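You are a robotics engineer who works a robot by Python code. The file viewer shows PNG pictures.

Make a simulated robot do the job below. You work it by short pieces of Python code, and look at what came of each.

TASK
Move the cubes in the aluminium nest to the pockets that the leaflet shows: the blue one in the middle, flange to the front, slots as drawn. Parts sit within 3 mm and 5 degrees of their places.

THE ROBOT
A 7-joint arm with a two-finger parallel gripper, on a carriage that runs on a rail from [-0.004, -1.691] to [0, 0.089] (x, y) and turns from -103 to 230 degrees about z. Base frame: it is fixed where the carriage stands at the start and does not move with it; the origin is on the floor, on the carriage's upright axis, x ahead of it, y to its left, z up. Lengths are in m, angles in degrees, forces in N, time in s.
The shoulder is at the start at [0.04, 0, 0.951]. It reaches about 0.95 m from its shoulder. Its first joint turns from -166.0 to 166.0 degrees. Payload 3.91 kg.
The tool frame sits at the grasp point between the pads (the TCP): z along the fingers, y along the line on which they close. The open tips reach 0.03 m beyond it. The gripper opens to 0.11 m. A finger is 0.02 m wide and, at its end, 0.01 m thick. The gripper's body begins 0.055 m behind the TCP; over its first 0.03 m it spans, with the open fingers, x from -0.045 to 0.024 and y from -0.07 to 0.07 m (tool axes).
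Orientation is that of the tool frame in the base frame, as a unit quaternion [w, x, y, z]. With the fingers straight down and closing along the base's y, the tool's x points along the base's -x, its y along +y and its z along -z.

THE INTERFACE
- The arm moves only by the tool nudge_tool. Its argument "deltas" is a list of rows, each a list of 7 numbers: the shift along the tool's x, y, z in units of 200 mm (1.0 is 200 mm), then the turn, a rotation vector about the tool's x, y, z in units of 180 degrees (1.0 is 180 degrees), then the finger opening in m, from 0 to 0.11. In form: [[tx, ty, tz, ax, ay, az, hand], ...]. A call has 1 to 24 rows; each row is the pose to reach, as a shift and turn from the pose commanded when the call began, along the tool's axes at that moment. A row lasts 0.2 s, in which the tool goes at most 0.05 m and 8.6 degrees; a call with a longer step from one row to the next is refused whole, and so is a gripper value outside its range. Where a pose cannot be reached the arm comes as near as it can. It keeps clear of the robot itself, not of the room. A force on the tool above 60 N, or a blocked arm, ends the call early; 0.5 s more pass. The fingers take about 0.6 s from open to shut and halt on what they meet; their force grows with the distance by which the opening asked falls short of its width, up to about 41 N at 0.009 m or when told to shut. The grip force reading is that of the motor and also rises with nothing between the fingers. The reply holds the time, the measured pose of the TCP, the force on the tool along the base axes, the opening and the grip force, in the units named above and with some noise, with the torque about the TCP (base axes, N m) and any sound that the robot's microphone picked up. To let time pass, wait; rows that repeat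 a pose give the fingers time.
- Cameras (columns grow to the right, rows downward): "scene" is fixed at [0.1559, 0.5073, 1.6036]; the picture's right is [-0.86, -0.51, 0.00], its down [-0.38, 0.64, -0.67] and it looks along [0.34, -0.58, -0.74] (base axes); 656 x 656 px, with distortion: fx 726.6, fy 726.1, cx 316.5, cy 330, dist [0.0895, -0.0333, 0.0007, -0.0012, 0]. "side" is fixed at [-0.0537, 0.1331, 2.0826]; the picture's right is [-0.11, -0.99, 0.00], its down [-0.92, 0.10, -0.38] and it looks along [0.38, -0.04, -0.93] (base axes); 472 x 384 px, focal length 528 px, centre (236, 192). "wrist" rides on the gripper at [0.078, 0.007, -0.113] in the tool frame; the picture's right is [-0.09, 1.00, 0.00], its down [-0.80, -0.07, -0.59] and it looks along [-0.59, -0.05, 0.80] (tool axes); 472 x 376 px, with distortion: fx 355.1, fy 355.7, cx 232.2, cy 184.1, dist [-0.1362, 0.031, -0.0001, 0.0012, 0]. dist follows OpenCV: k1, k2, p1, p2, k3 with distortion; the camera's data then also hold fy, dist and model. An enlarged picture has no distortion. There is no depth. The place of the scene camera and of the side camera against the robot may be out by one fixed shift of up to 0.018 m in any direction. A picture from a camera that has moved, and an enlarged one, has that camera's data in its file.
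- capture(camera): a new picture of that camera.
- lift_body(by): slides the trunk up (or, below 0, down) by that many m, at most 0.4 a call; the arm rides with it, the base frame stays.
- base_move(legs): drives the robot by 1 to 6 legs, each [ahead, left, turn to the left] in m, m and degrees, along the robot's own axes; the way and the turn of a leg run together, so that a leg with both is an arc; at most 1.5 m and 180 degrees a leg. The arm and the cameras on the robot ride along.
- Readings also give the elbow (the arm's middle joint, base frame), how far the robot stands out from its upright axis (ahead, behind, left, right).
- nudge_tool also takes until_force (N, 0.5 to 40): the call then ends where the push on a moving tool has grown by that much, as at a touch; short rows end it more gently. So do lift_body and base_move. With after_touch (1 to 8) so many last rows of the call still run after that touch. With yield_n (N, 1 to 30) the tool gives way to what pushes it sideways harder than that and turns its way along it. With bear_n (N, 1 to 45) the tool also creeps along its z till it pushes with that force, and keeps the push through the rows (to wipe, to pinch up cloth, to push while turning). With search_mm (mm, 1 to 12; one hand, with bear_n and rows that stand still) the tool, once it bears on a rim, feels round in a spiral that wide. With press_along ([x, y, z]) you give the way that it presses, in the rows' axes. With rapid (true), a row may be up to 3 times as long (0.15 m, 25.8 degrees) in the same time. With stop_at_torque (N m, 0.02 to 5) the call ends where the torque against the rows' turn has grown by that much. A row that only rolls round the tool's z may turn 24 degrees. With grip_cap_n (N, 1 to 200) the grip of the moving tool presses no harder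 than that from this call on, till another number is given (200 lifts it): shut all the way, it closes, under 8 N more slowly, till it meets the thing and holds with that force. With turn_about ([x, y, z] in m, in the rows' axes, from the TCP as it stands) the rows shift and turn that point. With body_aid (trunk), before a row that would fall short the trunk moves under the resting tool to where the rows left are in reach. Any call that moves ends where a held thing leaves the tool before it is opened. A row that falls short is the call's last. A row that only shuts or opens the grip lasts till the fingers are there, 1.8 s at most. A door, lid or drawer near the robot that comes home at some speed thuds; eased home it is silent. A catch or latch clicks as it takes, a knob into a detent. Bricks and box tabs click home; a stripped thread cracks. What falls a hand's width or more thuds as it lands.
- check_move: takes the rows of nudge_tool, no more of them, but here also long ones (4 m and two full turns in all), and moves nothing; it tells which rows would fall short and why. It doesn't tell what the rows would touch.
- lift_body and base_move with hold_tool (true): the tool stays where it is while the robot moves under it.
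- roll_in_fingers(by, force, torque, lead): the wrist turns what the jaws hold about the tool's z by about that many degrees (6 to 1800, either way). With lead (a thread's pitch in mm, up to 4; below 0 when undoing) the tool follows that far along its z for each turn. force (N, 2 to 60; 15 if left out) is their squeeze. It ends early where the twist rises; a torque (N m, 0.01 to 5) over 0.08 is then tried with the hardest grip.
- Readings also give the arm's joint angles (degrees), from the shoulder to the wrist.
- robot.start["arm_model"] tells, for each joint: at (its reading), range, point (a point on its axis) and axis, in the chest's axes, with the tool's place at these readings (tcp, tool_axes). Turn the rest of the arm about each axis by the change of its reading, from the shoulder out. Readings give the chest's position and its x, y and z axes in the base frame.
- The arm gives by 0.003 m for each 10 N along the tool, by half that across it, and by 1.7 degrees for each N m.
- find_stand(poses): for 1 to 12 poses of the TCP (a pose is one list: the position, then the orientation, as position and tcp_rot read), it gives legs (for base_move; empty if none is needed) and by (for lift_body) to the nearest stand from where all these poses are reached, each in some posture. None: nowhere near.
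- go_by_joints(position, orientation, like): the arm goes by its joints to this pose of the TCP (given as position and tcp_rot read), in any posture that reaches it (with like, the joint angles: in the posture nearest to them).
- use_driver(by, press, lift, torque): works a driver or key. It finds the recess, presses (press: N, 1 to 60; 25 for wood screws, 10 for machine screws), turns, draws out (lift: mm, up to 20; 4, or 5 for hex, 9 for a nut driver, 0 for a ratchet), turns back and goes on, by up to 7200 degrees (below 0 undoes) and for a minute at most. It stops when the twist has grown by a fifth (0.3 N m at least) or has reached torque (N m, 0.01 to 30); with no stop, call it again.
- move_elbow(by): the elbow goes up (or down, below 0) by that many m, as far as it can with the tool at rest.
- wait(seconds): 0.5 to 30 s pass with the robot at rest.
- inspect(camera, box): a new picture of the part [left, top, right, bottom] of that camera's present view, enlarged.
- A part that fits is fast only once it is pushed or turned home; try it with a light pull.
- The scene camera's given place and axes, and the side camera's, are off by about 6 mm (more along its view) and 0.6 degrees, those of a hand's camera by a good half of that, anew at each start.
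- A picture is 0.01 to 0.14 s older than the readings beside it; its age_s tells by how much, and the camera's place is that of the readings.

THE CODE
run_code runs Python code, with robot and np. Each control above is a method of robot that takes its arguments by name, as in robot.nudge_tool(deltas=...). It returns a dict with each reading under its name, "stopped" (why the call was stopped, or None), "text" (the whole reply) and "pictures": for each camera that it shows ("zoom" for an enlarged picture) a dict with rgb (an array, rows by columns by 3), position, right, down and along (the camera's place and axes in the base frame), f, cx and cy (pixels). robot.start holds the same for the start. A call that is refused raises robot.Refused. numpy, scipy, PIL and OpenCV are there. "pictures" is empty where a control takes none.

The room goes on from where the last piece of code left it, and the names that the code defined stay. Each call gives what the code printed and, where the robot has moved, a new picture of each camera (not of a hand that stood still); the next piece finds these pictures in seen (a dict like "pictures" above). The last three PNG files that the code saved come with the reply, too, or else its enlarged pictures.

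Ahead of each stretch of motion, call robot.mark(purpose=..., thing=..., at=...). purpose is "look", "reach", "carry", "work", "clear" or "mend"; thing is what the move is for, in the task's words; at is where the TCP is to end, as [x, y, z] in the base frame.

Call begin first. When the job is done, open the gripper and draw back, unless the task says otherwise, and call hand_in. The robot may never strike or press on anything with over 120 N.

Request:
begin()

```text
The code runs in /workdir/runs/start0.
time: 0.0
position: [0.4256, -0.233, 1.2]
tcp_rot: [0.0, 0.0, 1.0, -0.001]
contact_force: [-0.7, 0.7, 0.5]
torque: [-0.03, 0.01, -0.01]
gripper_width: 0.1102
finger_force: 0.2
joint angles: [28.5, 9.2, -3.2, 73.5, 0.5, 97.4, -31.7]
elbow: [0.1237, -0.0478, 1.3198]
trunk travel left (down, up): [-0.396, 0.194]
robot x, y, heading: [0.0, -0.0043, 0.1]
stands out: [0.478, 0.209, 0.299, 1.901]
chest position: [-0.0005, -0.0006, 0.9505]
chest axes: [[1.0, 0.0, 0.0], [0.0, 1.0, 0.0], [0.0, 0.0, 1.0]]
at 0 s; pictures: scene, wrist, side
```

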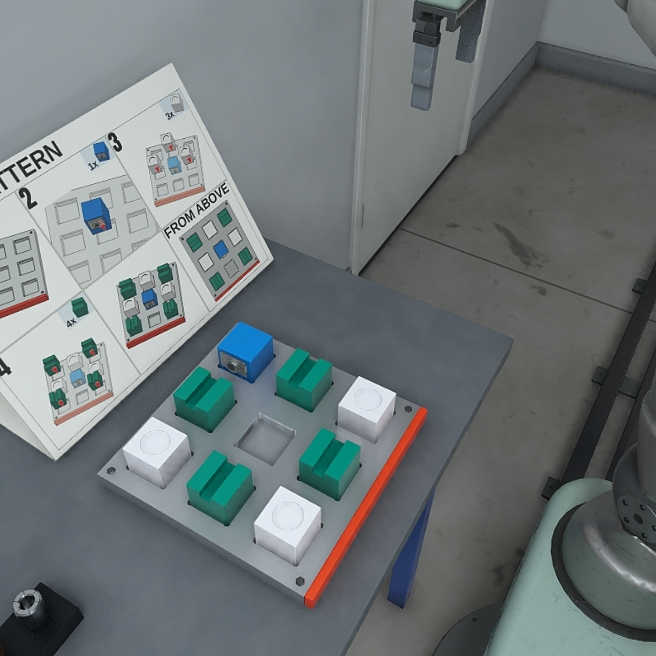

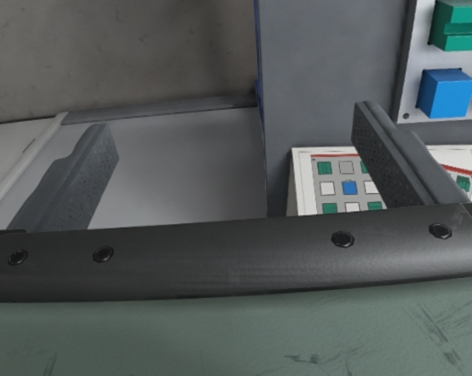

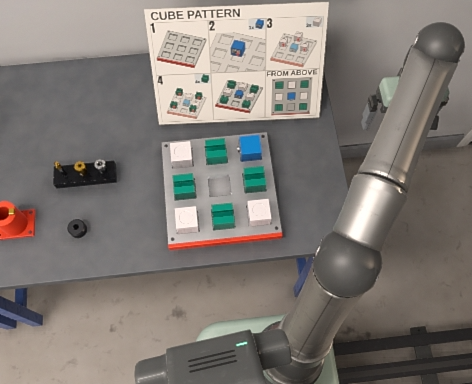

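```python
from PIL import Image
print(robot.start.keys())
print(robot.start['text'])
print(robot.start['arm_model'])
def sv(p,name): Image.fromarray(p['rgb']).save(name)
r=robot.inspect(camera='side',box=[140,0,335,130]); sv(r['pictures']['zoom'],'a.png'); print({k:v for k,v in r['pictures']['zoom'].items() if k!='rgb'}, r['pictures']['zoom']['rgb'].shape)
r=robot.inspect(camera='side',box=[260,65,325,125]); sv(r['pictures']['zoom'],'b.png')
r=robot.inspect(camera='scene',box=[155,175,280,310]); sv(r['pictures']['zoom'],'c.png')
```

```text
dict_keys(['stopped', 'text', 'time', 'position', 'tcp_rot', 'contact_force', 'torque', 'gripper_width', 'finger_force', 'joint angles', 'elbow', 'trunk travel left (down, up)', 'robot x, y, heading', 'stands out', 'chest position', 'chest axes', 'pictures', 'arm_model'])
time: 0.0
position: [0.4256, -0.233, 1.2]
tcp_rot: [0.0, 0.0, 1.0, -0.001]
contact_force: [-0.7, 0.7, 0.5]
torque: [-0.03, 0.01, -0.01]
gripper_width: 0.1102
finger_force: 0.2
joint angles: [28.5, 9.2, -3.2, 73.5, 0.5, 97.4, -31.7]
elbow: [0.1237, -0.0478, 1.3198]
trunk travel left (down, up): [-0.396, 0.194]
robot x, y, heading: [0.0, -0.0043, 0.1]
stands out: [0.478, 0.209, 0.299, 1.901]
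chest position: [-0.0005, -0.0006, 0.9505]
chest axes: [[1.0, 0.0, 0.0], [0.0, 1.0, 0.0], [0.0, 0.0, 1.0]]
{'at': [28.52, 9.18, -3.25, 73.46, 0.52, 97.37, -31.65], 'range': [[-164.0, 164.0], [-84.0, 118.0], [-147.0, 147.0], [2.0, 147.0], [-164.0, 164.0], [-115.0, 115.0], [-172.0, 172.0]], 'point': [[0.04, 0.0, -0.16], [0.04, 0.0, 0.0], [0.056, -0.0087, 0.1125], [0.125, -0.0486, 0.3691], [0.2183, -0.1057, 0.4214], [0.4249, -0.2332, 0.4528], [0.4249, -0.2331, 0.3828]], 'axis': [[0.0, 0.0, -1.0], [0.4774, 0.8787, 0.0], [0.1402, -0.0762, 0.9872], [0.5258, 0.8506, -0.009], [0.8442, -0.5205, 0.1283], [0.5248, 0.8512, 0.0], [0.0, 0.0001, -1.0]], 'slides': [False, False, False, False, False, False, False], 'tcp': [0.4249, -0.2331, 0.2478], 'tool_axes': [[-1.0, 0.0001, 0.0], [0.0001, 1.0, 0.0001], [0.0, 0.0001, -1.0]]}
{'position': array([-0.0537,  0.1331,  2.0826]), 'right': array([-0.1123, -0.9937,  0.    ]), 'down': array([-0.9202,  0.104 , -0.3774]), 'along': array([ 0.375 , -0.0424, -0.9261]), 'f': 1276.9, 'cx': 232.4, 'cy': 464.7, 'age_s': 0.078} (384, 472, 3)
at 0 s; pictures: a.png, b.png, c.png
```

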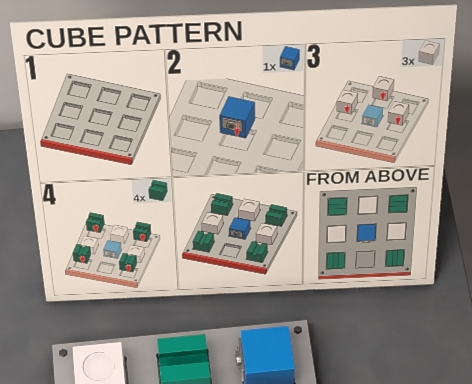

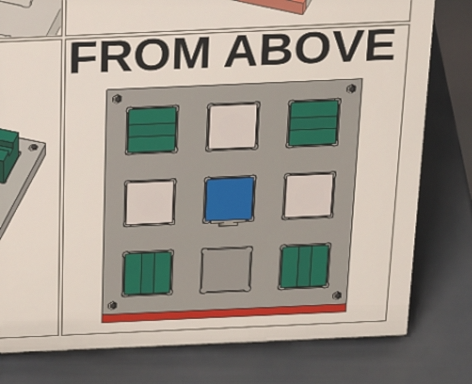

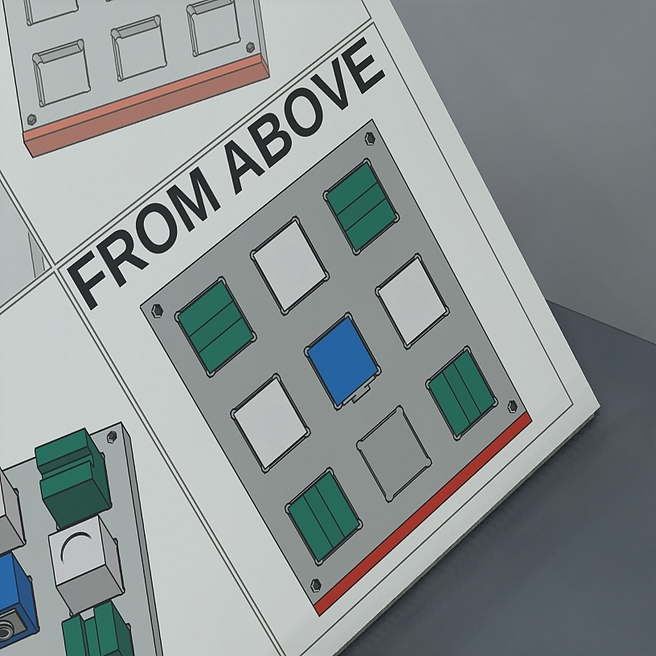

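```python
r=robot.inspect(camera='side',box=[150,125,295,255]); zs=r['pictures']['zoom']; sv(zs,'a.png'); print({k:v for k,v in zs.items() if k!='rgb'})
r=robot.inspect(camera='scene',box=[85,290,435,640]); zc=r['pictures']['zoom']; sv(zc,'b.png'); print({k:v for k,v in zc.items() if k!='rgb'})
r=robot.inspect(camera='scene',box=[0,60,280,460]); sv(r['pictures']['zoom'],'c.png')
for k,p in robot.start['pictures'].items(): print(k,{a:b for a,b in p.items() if a!='rgb'})
```

```text
{'position': array([-0.0537,  0.1331,  2.0826]), 'right': array([-0.1123, -0.9937,  0.    ]), 'down': array([-0.9202,  0.104 , -0.3774]), 'along': array([ 0.375 , -0.0424, -0.9261]), 'f': 1558.2, 'cx': 275.9, 'cy': 197.9, 'age_s': 0.078}
{'position': array([0.1559, 0.5073, 1.6036]), 'right': array([-0.8613, -0.5081,  0.    ]), 'down': array([-0.3755,  0.6365, -0.6737]), 'along': array([ 0.3423, -0.5802, -0.739 ]), 'f': 1371.7, 'cx': 432.7, 'cy': 77.5, 'age_s': 0.072}
scene {'position': array([0.1559, 0.5073, 1.6036]), 'right': array([-0.8613, -0.5081,  0.    ]), 'down': array([-0.3755,  0.6365, -0.6737]), 'along': array([ 0.3423, -0.5802, -0.739 ]), 'f': 726.6, 'cx': 316.5, 'cy': 330.0, 'fy': 726.1, 'dist': array([ 0.0895, -0.0333,  0.0007, -0.0012,  0.    ]), 'model': 'radial', 'age_s': 0.072}
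wrist {'position': array([ 0.3454, -0.2262,  1.3103]), 'right': array([ 8.830e-02,  9.961e-01, -1.000e-04]), 'down': array([ 0.7999, -0.0708,  0.5959]), 'along': array([ 0.5936, -0.0527, -0.803 ]), 'f': 355.1, 'cx': 232.2, 'cy': 184.1, 'fy': 355.7, 'dist': array([-1.362e-01,  3.100e-02, -1.000e-04,  1.200e-03,  0.000e+00]), 'model': 'radial', 'age_s': 0.027}
side {'position': array([-0.0537,  0.1331,  2.0826]), 'right': array([-0.1123, -0.9937,  0.    ]), 'down': array([-0.9202,  0.104 , -0.3774]), 'along': array([ 0.375 , -0.0424, -0.9261]), 'f': 527.5, 'cx': 236.0, 'cy': 192.0, 'age_s': 0.078}
at 0 s; pictures: a.png, b.png, c.png
```

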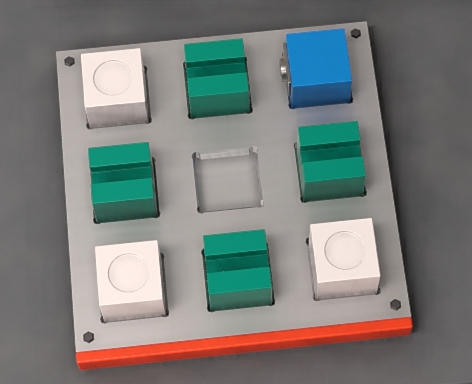

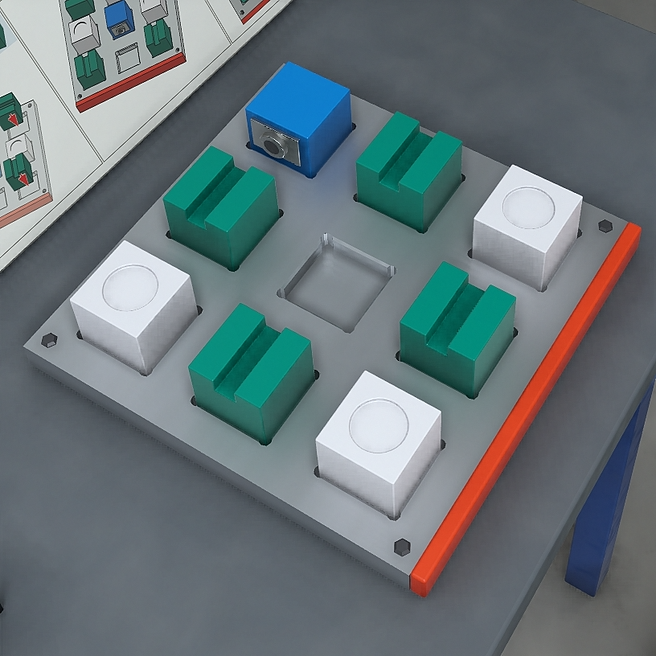

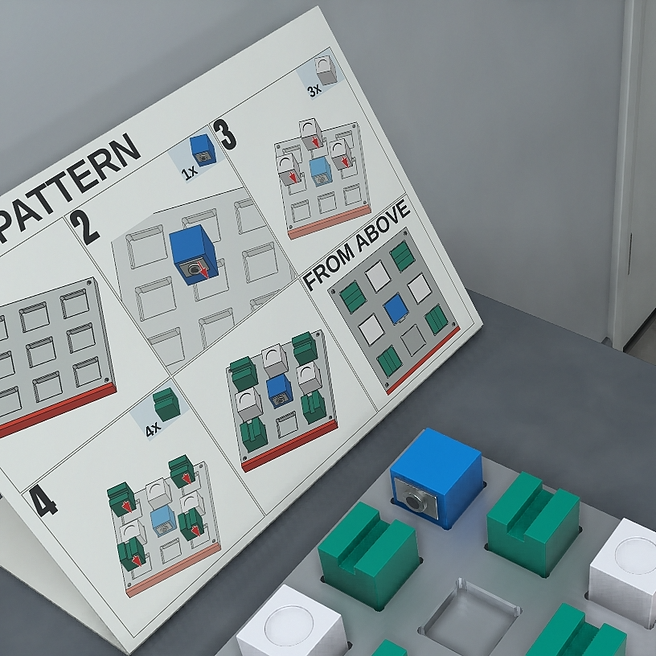

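```python
import cv2
from scipy.spatial.transform import Rotation as Rot
from scipy.optimize import least_squares
def KD(p):
    K=np.array([[p['f'],0,p['cx']],[0,p.get('fy',p['f']),p['cy']],[0,0,1.]]); return K,np.array(p.get('dist',np.zeros(5)),float)
def Rc(p):
    M=np.array([p['right'],p['down'],p['along']]); u,s,v=np.linalg.svd(M); return u@v
def ray(p,uv):
    K,D=KD(p); n=cv2.undistortPoints(np.array([[uv]],float),K,D)[0,0]
    d=Rc(p).T@np.array([n[0],n[1],1]); return np.array(p['position']),d/np.linalg.norm(d)
def tri(obs):
    A=np.zeros((3,3));b=np.zeros(3);rs=[ray(p,uv) for p,uv in obs]
    for o,d in rs:
        M=np.eye(3)-np.outer(d,d);A+=M;b+=M@o
    X=np.linalg.solve(A,b); return X,[np.linalg.norm(np.cross(X-o,d)) for o,d in rs]
pts={'boltBL':((69,61),(49,340)),'boltFL':((88,337),(402,547)),'boltFR':((395,304),(605,226)),
'bBL':((287,33),(246,108)),'bBR':((345,28),(289,62)),'bFR':((351,77),(350,90)),'bFL':((291,82),(308,138)),
'wFL_BL':((95,245),(316,438)),'wFL_BR':((158,239),(365,371)),'wFL_FR':((161,297),(441,412)),'wFL_FL':((98,303),(394,484)),
'wFR_BL':((309,223),(473,218)),'wFR_BR':((372,217),(512,165)),'wFR_FR':((380,274),(582,197)),'wFR_FL':((316,280),(545,253)),
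'wBL_BL':((81,52),(70,301)),'wBL_BR':((141,47),(124,240)),'wBL_FR':((144,97),(191,276)),'wBL_FL':((84,103),(137,340)),
'pBL':((193,153),(279,294)),'pBR':((256,147),(326,234)),'pFR':((262,206),(395,269)),'pFL':((198,212),(349,332))}
for k,(a,b) in pts.items():
    X,e=tri([(zs,a),(zc,b)]);print(k,X.round(4),np.round(e,4))
w0=robot.start['pictures']['wrist']
r=robot.inspect(camera='wrist',box=[372,0,472,130]); zw=r['pictures']['zoom']; sv(zw,'a.png'); print({k:v for k,v in zw.items() if k!='rgb'})
r=robot.inspect(camera='scene',box=[380,0,510,130]); zf=r['pictures']['zoom']; sv(zf,'b.png')
r=robot.inspect(camera='scene',box=[195,305,305,415]); sv(r['pictures']['zoom'],'c.png')
```

```text
boltBL [0.5838 0.242  0.8754] [0.001 0.001]
boltFL [0.3321 0.2425 0.8725] [0.0005 0.0005]
boltFR [ 0.33   -0.0077  0.8771] [0.001 0.001]
bBL [0.5679 0.0534 0.9149] [0.0001 0.0001]
bBR [0.5673 0.004  0.9145] [0.0001 0.0001]
bFR [0.5182 0.0052 0.9161] [0.0015 0.0015]
bFL [0.5182 0.0556 0.9179] [0.0017 0.0017]
wFL_BL [0.3956 0.2281 0.9122] [0.0004 0.0004]
wFL_BR [0.396  0.1777 0.9091] [0.0006 0.0006]
wFL_FR [0.345  0.1794 0.9125] [0.0012 0.0012]
wFL_FL [0.3453 0.2292 0.9127] [0.0014 0.0014]
wFR_BL [0.3937 0.0557 0.9154] [0.0006 0.0006]
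wFR_BR [0.3939 0.0045 0.9129] [0.0008 0.0008]
wFR_FR [0.3441 0.0049 0.9135] [0.0014 0.0014]
wFR_FL [0.344  0.0562 0.9155] [0.0015 0.0015]
wBL_BL [0.5713 0.228  0.9108] [0.0001 0.0001]
wBL_BR [0.5707 0.1774 0.9116] [0.0006 0.0006]
wBL_FR [0.5203 0.1783 0.9137] [0.0016 0.0016]
wBL_FL [0.5219 0.2285 0.9106] [0.0016 0.0016]
pBL [0.4833 0.143  0.8754] [0.0004 0.0004]
pBR [0.4832 0.0894 0.8752] [0.0002 0.0002]
pFR [0.4295 0.0902 0.8756] [0.0004 0.0004]
pFL [0.43   0.1438 0.8751] [0.0001 0.0001]
{'position': array([ 0.3454, -0.2262,  1.3103]), 'right': array([ 8.830e-02,  9.961e-01, -1.000e-04]), 'down': array([ 0.7999, -0.0708,  0.5959]), 'along': array([ 0.5936, -0.0527, -0.803 ]), 'f': 906.0, 'cx': -214.4, 'cy': 517.2, 'age_s': 0.027}
at 0 s; pictures: a.png, b.png, c.png
```

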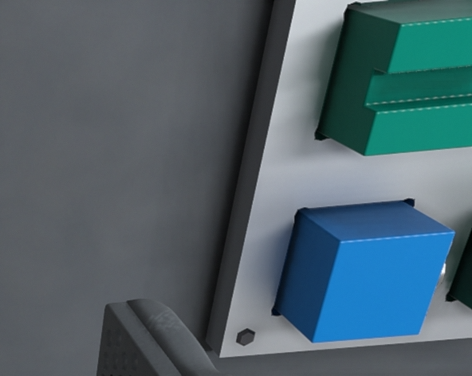

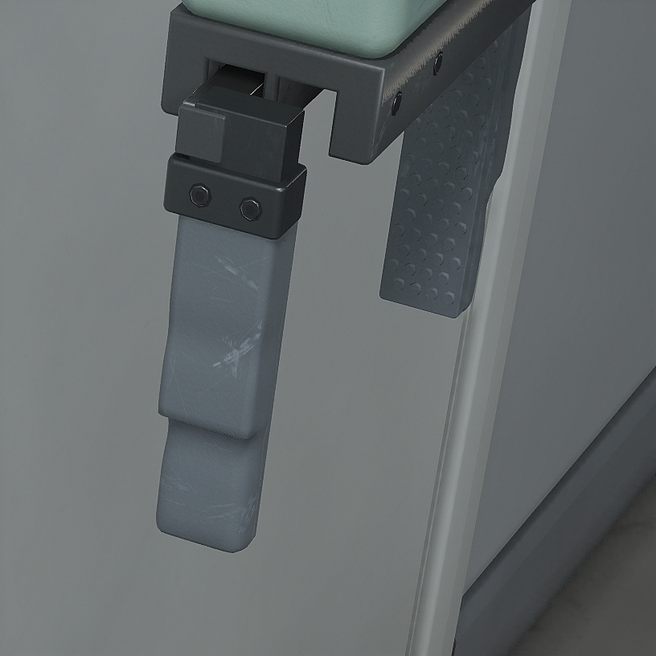

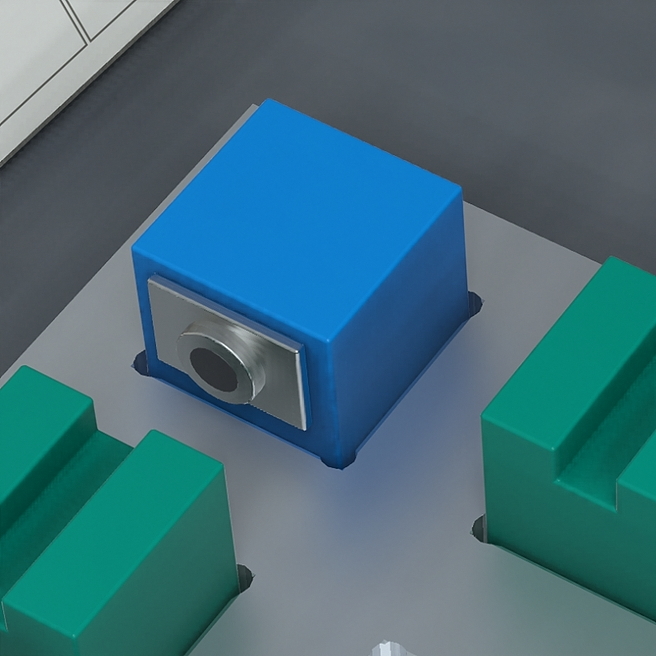

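```python
def proj(p,X):
    K,D=KD(p); X=np.atleast_2d(X); Xc=(X-np.array(p['position']))@Rc(p).T
    return cv2.projectPoints(Xc,np.zeros(3),np.zeros(3),K,D)[0][:,0]
def onz(p,uv,z):
    o,d=ray(p,uv); return o+d*(z-o[2])/d[2]
for z in (0.90,0.913,0.925):
    print(z,[onz(zw,uv,z).round(4)[:2] for uv in [(340,240),(454,231),(421,334),(313,342),(365,155),(402,24)]])
S0=robot.start['pictures']['scene'];D0=robot.start['pictures']['side']
for k,a,b in [('leaf BR',(320,117),(273,260)),('leaf BL',(160,124),(56,459)),('leaf TR',(329,2),(172,63))]:
    print(k,tri([(D0,a),(S0,b)]))
P=np.array(robot.start['position'])
for sx in (-1,1):
    for y in (-0.065,-0.055,0.055,0.065):
        X=P+[sx*0.01,y,-0.03]; print(sx,y,proj(zf,X).round(1),proj(w0,X).round(1),proj(D0,X).round(1))
r=robot.inspect(camera='side',box=[345,70,425,135]); zf2=r['pictures']['zoom']; sv(zf2,'a.png')
r=robot.inspect(camera='wrist',box=[50,105,150,185]); zwl=r['pictures']['zoom']; sv(zwl,'b.png')
r=robot.inspect(camera='wrist',box=[325,85,425,165]); zwr=r['pictures']['zoom']; sv(zwr,'c.png')
for sx in (-1,1):
    for y in (-0.065,-0.055,0.055,0.065):
        X=P+[sx*0.01,y,-0.03]; print(sx,y,proj(zf2,X).round(1),proj(zwl,X).round(1),proj(zwr,X).round(1))
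```

```text
0.9 [array([0.5131, 0.0147]), array([0.5134, 0.0654]), array([0.5647, 0.0671]), array([0.5645, 0.0154]), array([0.4755, 0.0152]), array([0.4248, 0.0153])]
0.913 [array([0.5078, 0.007 ]), array([0.5081, 0.0562]), array([0.5578, 0.0578]), array([0.5575, 0.0078]), array([0.4714, 0.0075]), array([0.4223, 0.0076])]
0.925 [array([ 0.5029, -0.    ]), array([0.5032, 0.0476]), array([0.5514, 0.0492]), array([0.5511, 0.0007]), array([0.4676, 0.0005]), array([0.42  , 0.0006])]
leaf BR (array([ 0.63194426, -0.16952602,  0.85698688]), [np.float64(0.00012067383085003438), np.float64(0.0001206738308499157)])
leaf BL (array([0.65979103, 0.25544071, 0.8575789 ]), [np.float64(0.001512088059869991), np.float64(0.0015120880598699757)])
leaf TR (array([ 0.77542428, -0.17450593,  1.12938962]), [np.float64(0.0005987290600117457), np.float64(0.0005987290600121676)])
-1 -0.065 [[463.7 317.6]] [[ 89.4 135.1]] [[426.7 124.9]]
-1 -0.055 [[447.3 335.7]] [[110. 133.]] [[421.7 125.4]]
-1 0.055 [[251.7 551.9]] [[356.4 113.3]] [[366.8 130.9]]
-1 0.065 [[232.4 573.3]] [[378.8 111.9]] [[361.8 131.4]]
1 -0.065 [[385.5 296.6]] [[102.1 171. ]] [[424.2 116.1]]
1 -0.055 [[368.7 314.4]] [[121.6 169.4]] [[419.2 116.6]]
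1 0.055 [[168.6 527.1]] [[351.8 152.3]] [[364.7 122. ]]
1 0.065 [[148.9 548.1]] [[372.7 150.9]] [[359.7 122.5]]
-1 -0.065 [[481.8 324. ]] [[192.8 147. ]] [[-1040.9   237.6]]
-1 -0.055 [[452.5 327. ]] [[288.9 139.3]] [[-945.8  229.9]]
-1 0.055 [[128.5 359.6]] [[1389.5   50.8]] [[143.8 142.4]]
-1 0.065 [[ 98.9 362.6]] [[1493.8   42.5]] [[247.  134.1]]
1 -0.065 [[467.  272.1]] [[253.7 308.6]] [[-980.5  397.5]]
1 -0.055 [[437.9 275. ]] [[343.3 301.9]] [[-891.9  390.9]]
1 0.055 [[116.2 307.2]] [[1366.   225.6]] [[120.6 315.4]]
1 0.065 [[ 86.8 310.2]] [[1462.6  218.4]] [[216.2 308.3]]
at 0 s; pictures: a.png, b.png, c.png
```

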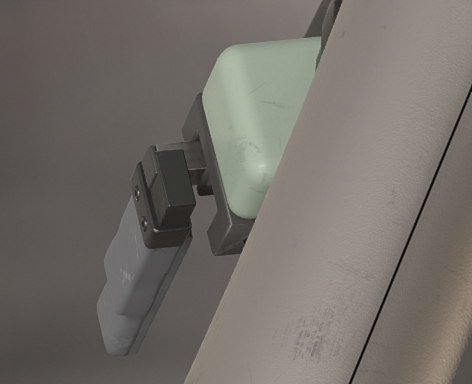

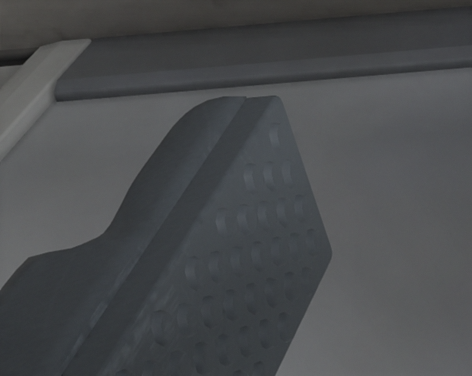

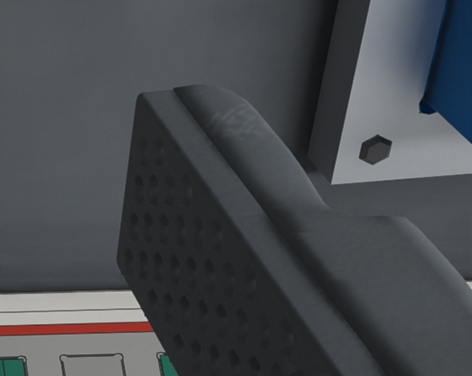

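```python
def zoom(cam,box): return robot.inspect(camera=cam,box=[int(b) for b in box])['pictures']['zoom']
ref_scene=[zoom('scene',b) for b in ([90,310,270,490],[250,310,430,490],[90,435,270,615],[250,435,430,615])]
ref_side=[zoom('side',b) for b in ([150,125,235,195],[210,125,295,195],[150,185,235,255],[210,185,295,255])]
R0=np.diag([-1.,1,-1])
def Ryaw(a): return Rot.from_euler('z',a,degrees=True).as_matrix()@R0
def q_of(R): q=Rot.from_matrix(R).as_quat(); return [q[3],q[0],q[1],q[2]]
def R_of(q): return Rot.from_quat([q[1],q[2],q[3],q[0]]).as_matrix()
cmdP=np.array(robot.start['position'],float); cmdR=R_of(robot.start['tcp_rot'])
def rows_for(poses):
    rows=[]
    for p,R,g in poses:
        t=cmdR.T@(np.array(p)-cmdP)/0.2; a=Rot.from_matrix(cmdR.T@R).as_rotvec()/np.pi
        rows.append([*map(float,t),*map(float,a),float(g)])
    return rows
IDX={'BL':(1,1),'BM':(1,0),'BR':(1,-1),'ML':(0,1),'C':(0,0),'MR':(0,-1),'FL':(-1,1),'FM':(-1,0),'FR':(-1,-1)}
def pk0(n,z): i,j=IDX[n]; return [0.456+0.087*i,0.117+0.087*j,z]
poses=[[*pk0(n,0.912),*q_of(Ryaw(a))] for n,a in [('BR',-90),('C',0),('BM',0),('BR',0),('BL',0),('ML',0),('FL',0),('MR',0),('FL',-90),('FR',-90),('FM',-90),('FR',0)]]
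print(robot.find_stand(poses=[[float(v) for v in p] for p in poses])['text'])
print(robot.check_move(deltas=rows_for([(p[:3],R_of(p[3:]),0.074) for p in poses]))['text'])
sv(ref_scene[0],'a.png');sv(ref_scene[3],'b.png');sv(zoom('scene',[222,395,312,485]),'c.png')
```

```text
legs: []
by: 0.0
every row is in reach
at 0 s; pictures: scene, wrist, side, a.png, b.png, c.png
```

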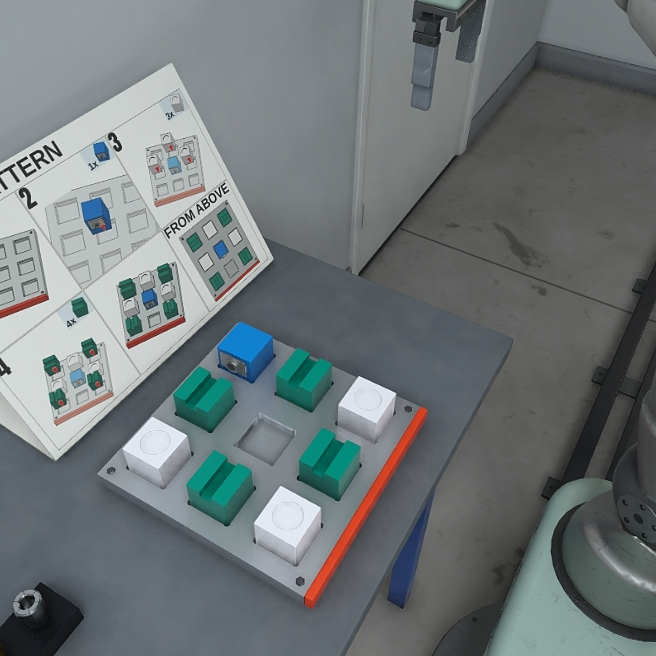

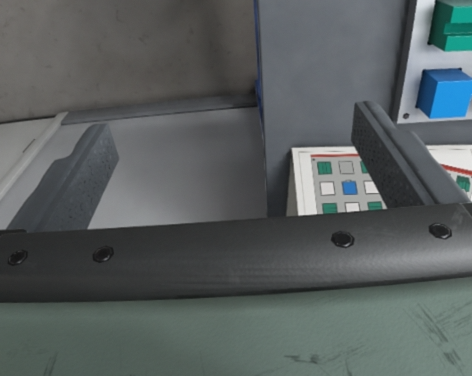

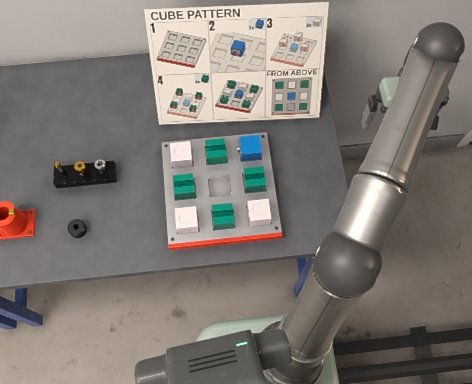

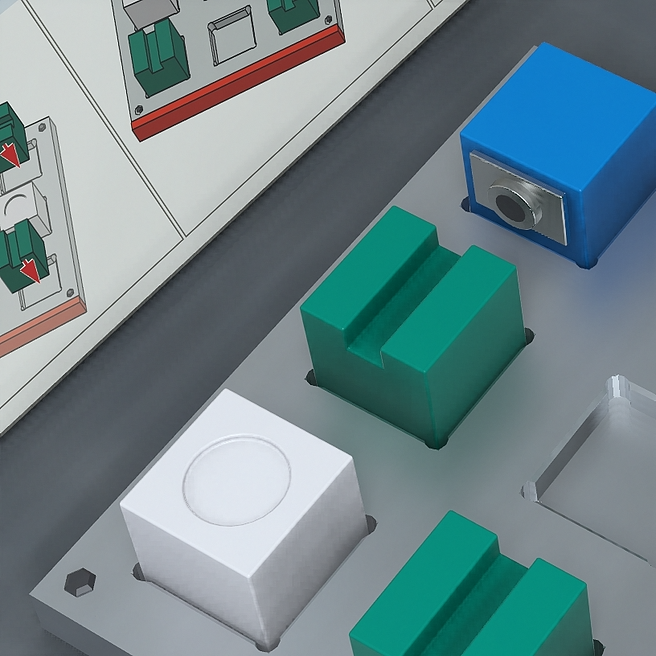

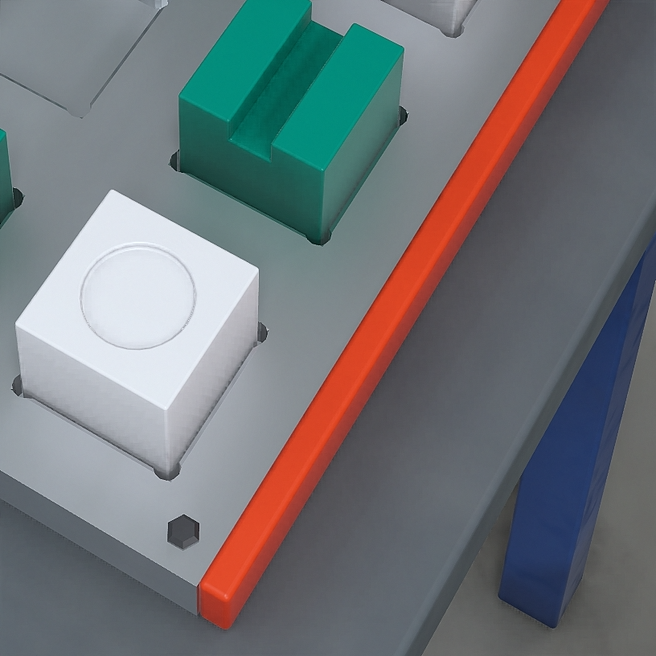

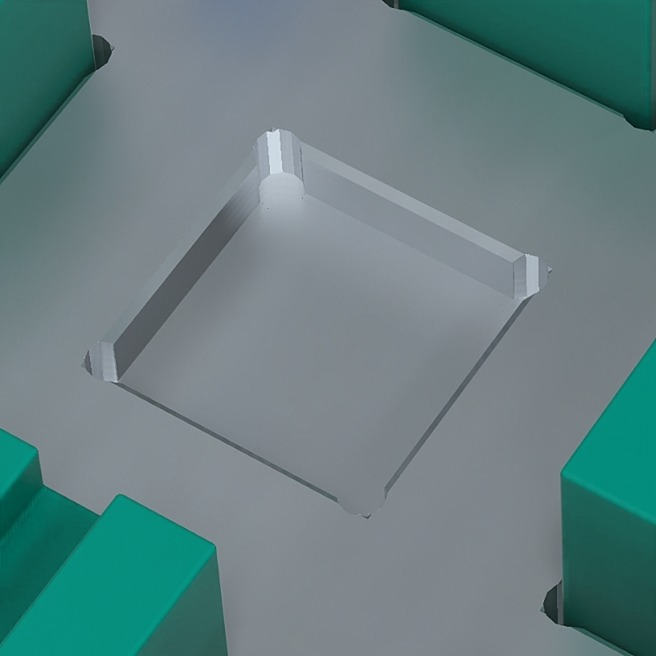

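```python
cmdYaw=0.0; cmdG=0.11; log=[]
def send(poses,**kw):
    global cmdP,cmdR,cmdG,cmdYaw,last
    r=robot.nudge_tool(deltas=rows_for([(p,Ryaw(a),g) for p,a,g in poses]),**kw)
    last=r; log.append(r)
    if r['stopped'] is None:
        cmdP=np.array(poses[-1][0],float); cmdYaw=poses[-1][1]; cmdR=Ryaw(cmdYaw); cmdG=poses[-1][2]
    else:
        print('STOPPED',r['stopped']); cmdP=np.array(r['position'],float); cmdR=R_of(r['tcp_rot'])
    e=Rot.from_matrix(R_of(r['tcp_rot'])@Ryaw(poses[-1][1]).T).as_rotvec(degrees=True)
    print('t',r['time'],'pos',r['position'],'err mm',((np.array(r['position'])-poses[-1][0])*1e3).round(1),'rot err',e.round(2),'F',r['contact_force'],'T',r['torque'],'w',r['gripper_width'],'ff',r['finger_force'])
    return r
def ease(n):
    t=np.arange(1,n+1)/n; return t*t*(3-2*t)
tgt=np.array([0.541,0.030,1.0])
p0=cmdP.copy(); c=np.array([tgt[0],tgt[1],1.12])
poses=[((1-s)**2*p0+2*s*(1-s)*c+s*s*tgt,-90*s,0.11+(0.076-0.11)*min(1,s*1.3)) for s in ease(16)]
robot.mark(purpose='reach',thing='blue cube',at=[0.541,0.030,0.915])
r=send(poses); print(r['text']); print(r['pictures'].keys())
```

```text
t 3.6 pos [0.5405, 0.0309, 0.9999] err mm [-0.5  0.9 -0.1] rot err [ 0.08  0.08 -0.08] F [-0.1, -0.3, -0.3] T [-0.01, 0.01, 0.01] w 0.076 ff 0.0
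time: 3.6
position: [0.5405, 0.0309, 0.9999]
tcp_rot: [-0.001, 0.708, 0.707, 0.0]
contact_force: [-0.1, -0.3, -0.3]
torque: [-0.01, 0.01, 0.01]
gripper_width: 0.076
finger_force: 0.0
joint angles: [-3.3, 17.8, 0.3, 93.6, 0.0, 68.6, 93.7]
elbow: [0.191, 0.0067, 1.3]
joints allow a turn about the tool's z of: [80.0, -320.0]
trunk travel left (down, up): [-0.396, 0.194]
robot x, y, heading: [0.0, -0.0043, 0.1]
stands out: [0.596, 0.209, 0.299, 1.901]
chest position: [-0.0004, -0.0006, 0.9505]
chest axes: [[1.0, 0.0, -0.0001], [0.0, 1.0, 0.0], [0.0001, 0.0, 1.0]]
dict_keys([])
at 4 s; pictures: scene, wrist, side
```

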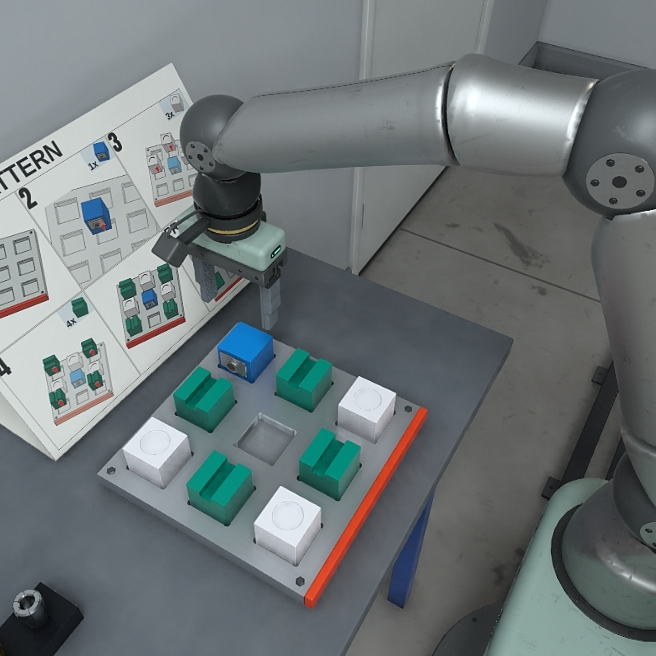

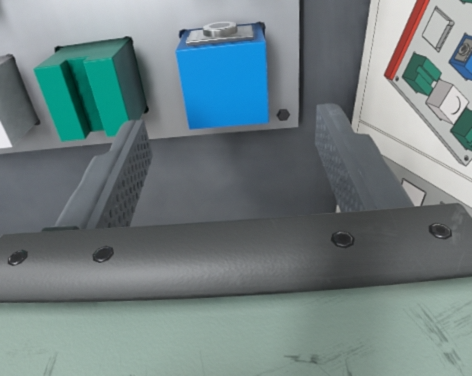

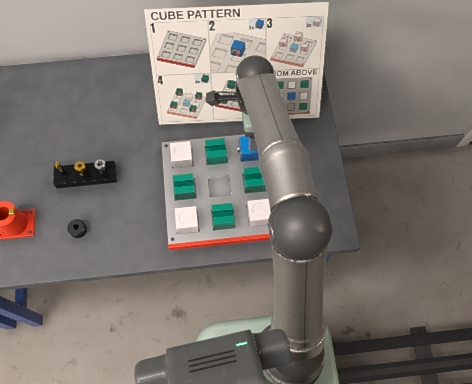

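```python
w1=seen['wrist']; st1=last
w1a=zoom('wrist',[150,0,325,140]); w1b=zoom('wrist',[0,15,175,155])
s1=zoom('scene',[180,250,300,370])
sv(w1a,'a.png');sv(w1b,'b.png');sv(s1,'c.png')
for z in (0.905,0.913,0.92):
    print(z,[onz(w1,uv,z).round(4)[:2] for uv in [(176,51),(266,42),(269,123),(189,129),(35,68),(109,58)]])
print({k:v for k,v in w1.items() if k!='rgb'})
print({k:v for k,v in w1a.items() if k!='rgb'})
P=np.array(last['position']);R=R_of(last['tcp_rot'])
for sx in (-1,1):
    for y in (-0.048,-0.038,0.038,0.048):
        X=P+R@[sx*0.01,y,0.03]; print(sx,y,proj(s1,X).round(1),proj(w1,X).round(1))
```

```text
0.905 [array([0.5103, 0.0562]), array([0.5623, 0.0566]), array([0.5622, 0.0049]), array([0.5101, 0.0052]), array([0.4215, 0.0569]), array([0.4699, 0.0567])]
0.913 [array([0.5117, 0.0583]), array([0.5617, 0.0586]), array([0.5617, 0.009 ]), array([0.5115, 0.0093]), array([0.4264, 0.0589]), array([0.4729, 0.0588])]
0.92 [array([0.513 , 0.0602]), array([0.5612, 0.0605]), array([0.5612, 0.0126]), array([0.5128, 0.0129]), array([0.4307, 0.0607]), array([0.4755, 0.0606])]
{'position': array([0.548 , 0.1104, 1.112 ]), 'right': array([ 0.9961, -0.0889, -0.001 ]), 'down': array([-0.0709, -0.8015,  0.5938]), 'along': array([-0.0536, -0.5914, -0.8046]), 'f': 355.1, 'cx': 232.2, 'cy': 184.1, 'fy': 355.7, 'dist': array([-1.362e-01,  3.100e-02, -1.000e-04,  1.200e-03,  0.000e+00]), 'model': 'radial', 'age_s': 0.046}
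{'position': array([0.548 , 0.1104, 1.112 ]), 'right': array([ 0.9961, -0.0889, -0.001 ]), 'down': array([-0.0709, -0.8015,  0.5938]), 'along': array([-0.0536, -0.5914, -0.8046]), 'f': 900.5, 'cx': 222.1, 'cy': 488.0, 'age_s': 0.046}
-1 -0.048 [[548.5 395.8]] [[134.7 166. ]]
-1 -0.038 [[510.  378.8]] [[154.7 164.4]]
-1 0.038 [[226.6 253.9]] [[313.9 152.5]]
-1 0.048 [[190.6 238. ]] [[335. 151.]]
1 -0.048 [[498.5 454.3]] [[124.2 129.3]]
1 -0.038 [[459.6 436.8]] [[145.4 127.3]]
1 0.038 [[174.  308.6]] [[315.9 113.6]]
1 0.048 [[137.7 292.3]] [[338.4 112.1]]
at 4 s; pictures: a.png, b.png, c.png
```

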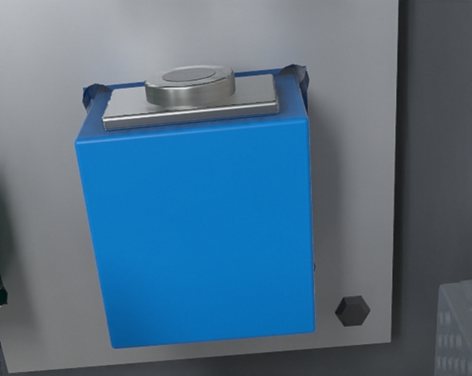

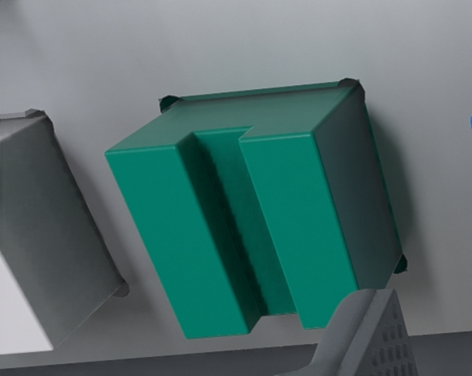

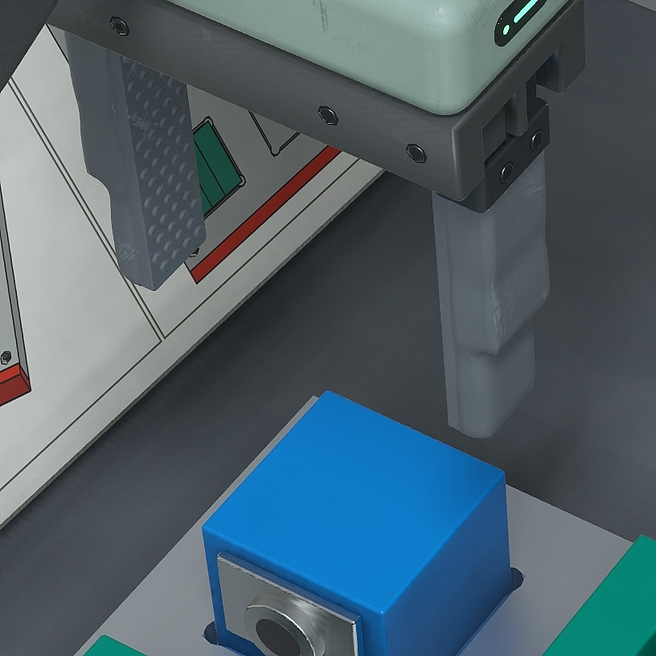

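```python
def corr(p,c):
    q=dict(p); M=Rc(p); q['position']=np.array(p['position'])+M.T@c[:3]
    M2=Rot.from_rotvec(c[3:6]).as_matrix()@M; q['right'],q['down'],q['along']=M2; return q
CN={'BL':(1,1),'BR':(1,-1),'FR':(-1,-1),'FL':(-1,1)}
names=['BL','BM','BR','ML','MR','FL','FM','FR']
def cpt(c,ij,z,h=0.025):
    a=c[2]; return np.array([c[0]+h*(ij[0]*np.cos(a)-ij[1]*np.sin(a)),c[1]+h*(ij[0]*np.sin(a)+ij[1]*np.cos(a)),z])
obs=[] # cam,pic,kind,key,uv,sigma
for k,(a,b) in pts.items():
    if k[0]=='w': key=('cube',(k[1:3],k[4:]))
    elif k.startswith('bolt'): key=('bolt',k[4:])
    elif k[0]=='b': key=('cube',('BR',k[1:]))
    else: continue
    obs+= [('side',zs,*key,a,1.2),('scene',zc,*key,b,1.2)]
for k,uv in [(('BR','FR'),(340,240)),(('BR','FL'),(455,231)),(('BR','BL'),(421,334)),(('BR','BR'),(313,342)),(('MR','BR'),(365,155)),(('MR','FR'),(402,24))]: obs.append(('wrist',zw,'cube',k,uv,1.5))
obs.append(('wrist',zw,'bolt','BR',(246,337),1.5)); obs.append(('side',zs,'bolt','BR',(356,33),1.2)); obs.append(('wrist',w1a,'bolt','BR',(352.5,311),1.5))
for k,uv in [(('BR','FL'),(75,140)),(('BR','BL'),(309,118)),(('BR','BR'),(315,332)),(('BR','FR'),(111,349))]: obs.append(('wrist',w1a,'cube',k,uv,2))
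for k,uv in [(('MR','FL'),(104,152)),(('MR','BL'),(314,134)),(('MR','FR'),(186,340))]: obs.append(('wrist',w1b,'cube',k,uv,2))
st0=robot.start
obs+=[('scene',zf,'fin',(st0,1,-1),(458,319),3),('scene',zf,'fin',(st0,-1,-1),(379,298),3),
('wrist',zwl,'fin',(st0,1,-1),(279,95),5),('wrist',zwl,'fin',(st0,-1,-1),(333,255),5),('wrist',zwr,'fin',(st0,1,1),(138,93),5),('wrist',zwr,'fin',(st0,-1,1),(116,265),5),
('side',zf2,'fin',(st0,1,1),(128,355),3),
('scene',s1,'fin',(st1,1,1),(155,291),3),('scene',s1,'fin',(st1,-1,1),(206,238),3),('scene',s1,'fin',(st1,1,-1),(448,428),3)]
def unpack(x):
    return dict(wrist=x[0:6],scene=x[6:12],side=x[12:18],cubes=dict(zip(names,x[18:42].reshape(8,3))),zt=x[42],h=x[43],nest=x[44:47],zn=x[47],hb=x[48],fin=x[49:52],pitch=x[52])
def pocket(U,n): return cpt(U['nest'],IDX[n],U['zn'],U['pitch'])
def p3(U,kind,key):
    if kind=='cube': return cpt(U['cubes'][key[0]],CN[key[1]],U['zt'],U['h'])
    if kind=='bolt': return cpt(U['nest'],CN[key],U['zn'],U['hb'])
    st,sx,sy=key; f=U['fin']
    return np.array(st['position'])+R_of(st['tcp_rot'])@[f[0]+sx*f[1],sy*st['gripper_width']/2,f[2]]
def priors(U):
    r=[U['wrist'][:3]/0.003,U['wrist'][3:]/0.006,U['scene'][:3]/0.012,U['scene'][3:]/0.01,U['side'][:3]/0.012,U['side'][3:]/0.01,(U['fin']-[0,0.01,0.03])/[0.001,0.0005,0.001],[(U['h']-0.025)/0.0005]]
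    for n in names: r+=[(U['cubes'][n][:2]-pocket(U,n)[:2])/0.0005,[(U['cubes'][n][2]-U['nest'][2])/0.01]]
    return r
def res(x):
    U=unpack(x)
    return np.concatenate([(proj(corr(p,U[c]),p3(U,k,key))[0]-uv)/s for c,p,k,key,uv,s in obs]+priors(U))
x0=np.concatenate([np.zeros(18),np.array([[*pk0(n,0)[:2],0] for n in names]).ravel(),[0.913,0.025,0.456,0.117,0,0.875,0.125,0,0.01,0.03,0.087]])
sol=least_squares(res,x0,x_scale=0.001); U=unpack(sol.x); SD=unpack(np.sqrt(np.diag(np.linalg.inv(sol.jac.T@sol.jac))))
np.set_printoptions(suppress=True,linewidth=150)
def show(U,SD):
    for k in U:
        if k=='cubes':
            for n in names: print(n,U[k][n].round(4),SD[k][n].round(4))
        else: print(k,np.round(U[k],4),np.round(SD[k],4))
show(U,SD); print(sol.cost); print(sol.fun[:2*len(obs)].round(1))
```

```text
wrist [ 0.0011  0.0041  0.0006 -0.0002  0.0032 -0.0021] [0.0005 0.001  0.0011 0.0027 0.0016 0.0026]
scene [ 0.0006 -0.0014  0.0088  0.0039 -0.0025  0.0087] [0.0037 0.0035 0.0025 0.004  0.0041 0.0019]
side [ 0.0034 -0.0033  0.0018  0.0067  0.0027  0.0042] [0.005  0.0046 0.0036 0.0036 0.004  0.0032]
BL [ 0.5369  0.2038 -0.0003] [0.0007 0.001  0.0072]
BM [ 0.5368  0.1173 -0.    ] [0.0007 0.0009 0.0104]
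BR [ 0.5368  0.0309 -0.0035] [0.0003 0.0006 0.0049]
ML [ 0.4505  0.2035 -0.    ] [0.0008 0.0012 0.0104]
MR [ 0.4508  0.0309 -0.0034] [0.0004 0.0008 0.006 ]
FL [ 0.3643  0.2034 -0.0049] [0.0008 0.0013 0.0069]
FM [ 0.3642  0.1173 -0.    ] [0.0008 0.0012 0.0104]
FR [ 0.3644  0.0311 -0.0022] [0.0006 0.001  0.0072]
zt 0.9162 0.0012
h 0.0247 0.0001
nest [ 0.4505  0.1173 -0.    ] [0.0005 0.0009 0.0029]
zn 0.8788 0.0014
hb 0.1244 0.0004
fin [0.0006 0.0097 0.0302] [0.0007 0.0002 0.0009]
pitch 0.0863 0.0003
32.60530197387758
[ 0.6 -1.2  0.8  0.4 -0.1 -1.4  0.4  0.6 -0.1 -0.4  0.2  0.2 -0.7 -0.7 -0.5  0.  -0.5 -1.1 -0.2 -0.9  0.5  1.8 -0.2 -0.6  1.2  2.3 -0.4  0.2 -0.2
 -0.5  0.   1.2 -1.1 -0.5  0.7 -0.5  0.3  0.   0.3 -0.2  0.5  0.2 -0.5  0.   0.5 -0.4  0.5  0.3 -1.  -0.5  0.3 -0.5 -1.   0.4  0.  -0.2  0.6  0.6
 -0.  -0.1 -0.1 -0.   0.  -0.9 -1.  -0.6  0.4  0.3  0.2  1.9 -1.  -0.1  0.5  1.8 -0.3 -1.7  0.7  0.5  1.   0.  -0.8  0.2 -0.4  0.4 -0.5  0.1 -0.4
 -0.8 -0.1 -0.1  0.  -0.9  0.5 -0.4 -0.1  0.1 -0.6  0.3 -0.3 -0.1  0.7 -0.5  0.3  0.2 -0.6 -0.5  0.2 -0.6 -0.2  0.2  0.4 -0.  -0.1  0.3  0.   0.7
  0.3  0.2  0.3  0.4  0.8 -0.9  0.3  1.2  0.7  1.  -1.6 -0.4]
at 4 s; pictures: none, as the robot has not moved
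```

```python
from scipy.ndimage import map_coordinates, gaussian_filter
def edge_obs(cam,p,U,ns,rng=0.0015,cubes=None):
    q=corr(p,U[cam]); im=gaussian_filter(p['rgb'].astype(float),(0.8,0.8,0)); H,W=im.shape[:2]; out=[]
    for n in ns:
        c=(cubes or U['cubes'])[n]
        for nx,ny in [(1,0),(-1,0),(0,1),(0,-1)]:
            for t0,t1 in [(-0.85,-0.42),(0.42,0.85)]:
                ij=lambda t:(nx-ny*t,ny+nx*t)
                A=cpt(c,ij(t0),U['zt'],U['h']);B=cpt(c,ij(t1),U['zt'],U['h'])
                sil=np.dot(q['position']-A,[nx,ny,0])<0
                a,b=proj(q,[A,B]); d=(b-a)/np.linalg.norm(b-a); nn=np.array([-d[1],d[0]])
                sc=q['f']/np.dot(A-q['position'],q['along']); L=max(2.5,rng*sc)
                if min(*a,*b)<L+2 or max(a[0],b[0])>W-L-2 or max(a[1],b[1])>H-L-2: continue
                s=np.arange(-L,L,0.1); P_=a[None,None]+np.linspace(0,1,15)[:,None,None]*(b-a)+s[None,:,None]*nn
                pr=np.stack([map_coordinates(im[...,k],[P_[...,1],P_[...,0]],order=3).mean(0) for k in range(3)],1)
                g=np.linalg.norm(np.gradient(pr,axis=0),axis=1)*10; i=g.argmax()
                if i<3 or i>len(s)-4 or g[i]<6: continue
                out.append((n,ij((t0+t1)/2),(a+b)/2+s[i]*nn,nn,sc,sil))
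    return out
views=[('scene',p,names) for p in ref_scene]+[('side',p,names) for p in ref_side]+[('wrist',zw,['BR','MR']),('wrist',w1a,['BR']),('wrist',w1b,['MR','FR'])]
def res2(x):
    U=unpack(x); r=[(proj(corr(p,U[c]),p3(U,k,key))[0]-uv)/(s*(2 if k=='cube' else 1)) for c,p,k,key,uv,s in obs]+priors(U)
    for (cam,p,_),E in zip(views,EO):
        if not E: continue
        X=[cpt(U['cubes'][e[0]],e[1],U['zt'],U['h']) for e in E]; uv=proj(corr(p,U[cam]),X)
        r.append([np.dot(u-e[2],e[3])/e[4]/(0.00015 if e[5] else 0.0005) for u,e in zip(uv,E)])
    return np.concatenate(r)
EO=[edge_obs(c,p,U,ns) for c,p,ns in views]; print([len(e) for e in EO])
sol=least_squares(res2,sol.x,x_scale=0.001,loss='soft_l1'); U=unpack(sol.x); SD=unpack(np.sqrt(np.diag(np.linalg.inv(sol.jac.T@sol.jac))))
show(U,SD); print(sol.cost,len(sol.fun))
def overlay(cam,p,ns=names,extra=[]):
    q=corr(p,U[cam]); im=p['rgb'].copy()
    polys=[[cpt(U['cubes'][n],CN[k],U['zt'],U['h']) for k in CN] for n in ns]+extra
    for X in polys:
        uv=proj(q,X)
        if np.abs(uv).max()<3000: cv2.polylines(im,[np.round(uv*16).astype(np.int32)],True,(255,255,0),1,cv2.LINE_AA,4)
    return im
def pkpoly(n,dz=0,h=0.026): return [cpt([*pocket(U,n)[:2],U['nest'][2]],CN[k],U['zn']+dz,h) for k in CN]
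pz=zoom('scene',[222,395,312,485])
Image.fromarray(overlay('scene',pz,extra=[pkpoly('C',0,0.0275),pkpoly('C',-0.012,0.0255)])).save('a.png')
Image.fromarray(overlay('wrist',w1a,['BR'],extra=[pkpoly('BR',0,0.0275)])).save('b.png')
```

```text
[27, 27, 15, 14, 17, 15, 11, 11, 12, 8, 9]
wrist [ 0.0007  0.0038 -0.0004  0.003   0.0009 -0.0004] [0.0004 0.0011 0.0011 0.0022 0.0012 0.0024]
scene [ 0.0015  0.0017  0.0112 -0.     -0.0014  0.0087] [0.0027 0.0019 0.0025 0.0019 0.0029 0.0019]
side [-0.0023 -0.0028  0.0042  0.0049 -0.0016  0.0026] [0.0041 0.0034 0.0031 0.0025 0.0031 0.0027]
BL [0.5367 0.2033 0.0007] [0.0007 0.001  0.0043]
BM [0.5367 0.1171 0.0022] [0.0004 0.0008 0.0047]
BR [ 0.5366  0.0311 -0.0003] [0.0003 0.0006 0.0034]
ML [0.4506 0.2031 0.0003] [0.0007 0.0011 0.0038]
MR [0.4507 0.0311 0.0005] [0.0004 0.0008 0.0038]
FL [ 0.3646  0.2032 -0.0002] [0.0007 0.0013 0.0044]
FM [0.3646 0.117  0.0011] [0.0006 0.0011 0.0037]
FR [0.3646 0.031  0.0001] [0.0005 0.001  0.0042]
zt 0.917 0.0012
h 0.0249 0.0001
nest [0.4506 0.1172 0.0003] [0.0005 0.001  0.0028]
zn 0.8805 0.0014
hb 0.1241 0.0004
fin [0.0005 0.0098 0.0301] [0.0008 0.0002 0.001 ]
pitch 0.086 0.0003
41.25694672937618 340
at 4 s; pictures: a.png, b.png
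```

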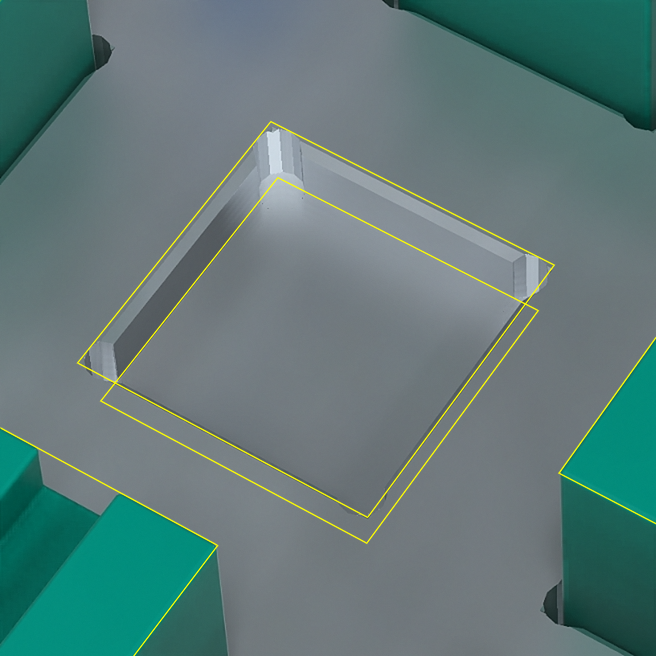

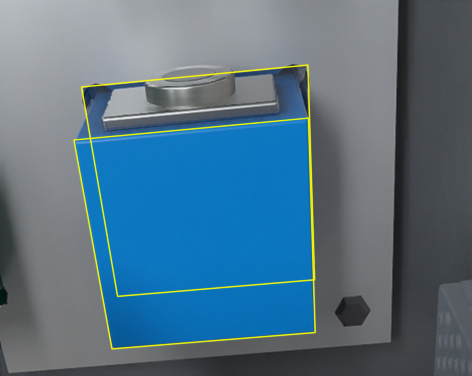

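```python
ZG=0.919
def PK(n,z=ZG): return np.array([*pocket(U,n)[:2],z])
tgt=PK('BR')+[0.0003,-0.0005,0]
robot.mark(purpose='reach',thing='blue cube',at=[float(v) for v in tgt])
p0=cmdP.copy(); poses=[]
for s in ease(7):
    p=p0+(tgt-p0)*min(1,s*2); p[2]=p0[2]+(tgt[2]-p0[2])*s; poses.append((p,-90,0.076))
r=send(poses)
if r['stopped'] is None:
    st2=r; w2=robot.capture(camera='wrist')['pictures']['wrist']; s2=zoom('scene',[190,290,310,410])
    Image.fromarray(overlay('wrist',w2,['BR'])).save('a.png'); Image.fromarray(overlay('scene',s2,['BR'])).save('b.png')
    if np.linalg.norm(r['contact_force'])<4:
        r=send([(tgt,-90,0.04)])
```

```text
t 5.4 pos [0.5345, 0.033, 0.9174] err mm [-2.5  2.4 -1.6] rot err [ 0.08  0.08 -0.  ] F [0.6, -0.2, 0.6] T [-0.02, -0.02, -0.02] w 0.076 ff 0.1
t 5.9 pos [0.5348, 0.033, 0.9177] err mm [-2.2  2.4 -1.3] rot err [ 0.08  0.08 -0.  ] F [-0.4, 0.3, -0.4] T [0.01, 0.06, 0.01] w 0.0497 ff 39.6
at 6 s; pictures: scene, wrist, side, a.png, b.png
```

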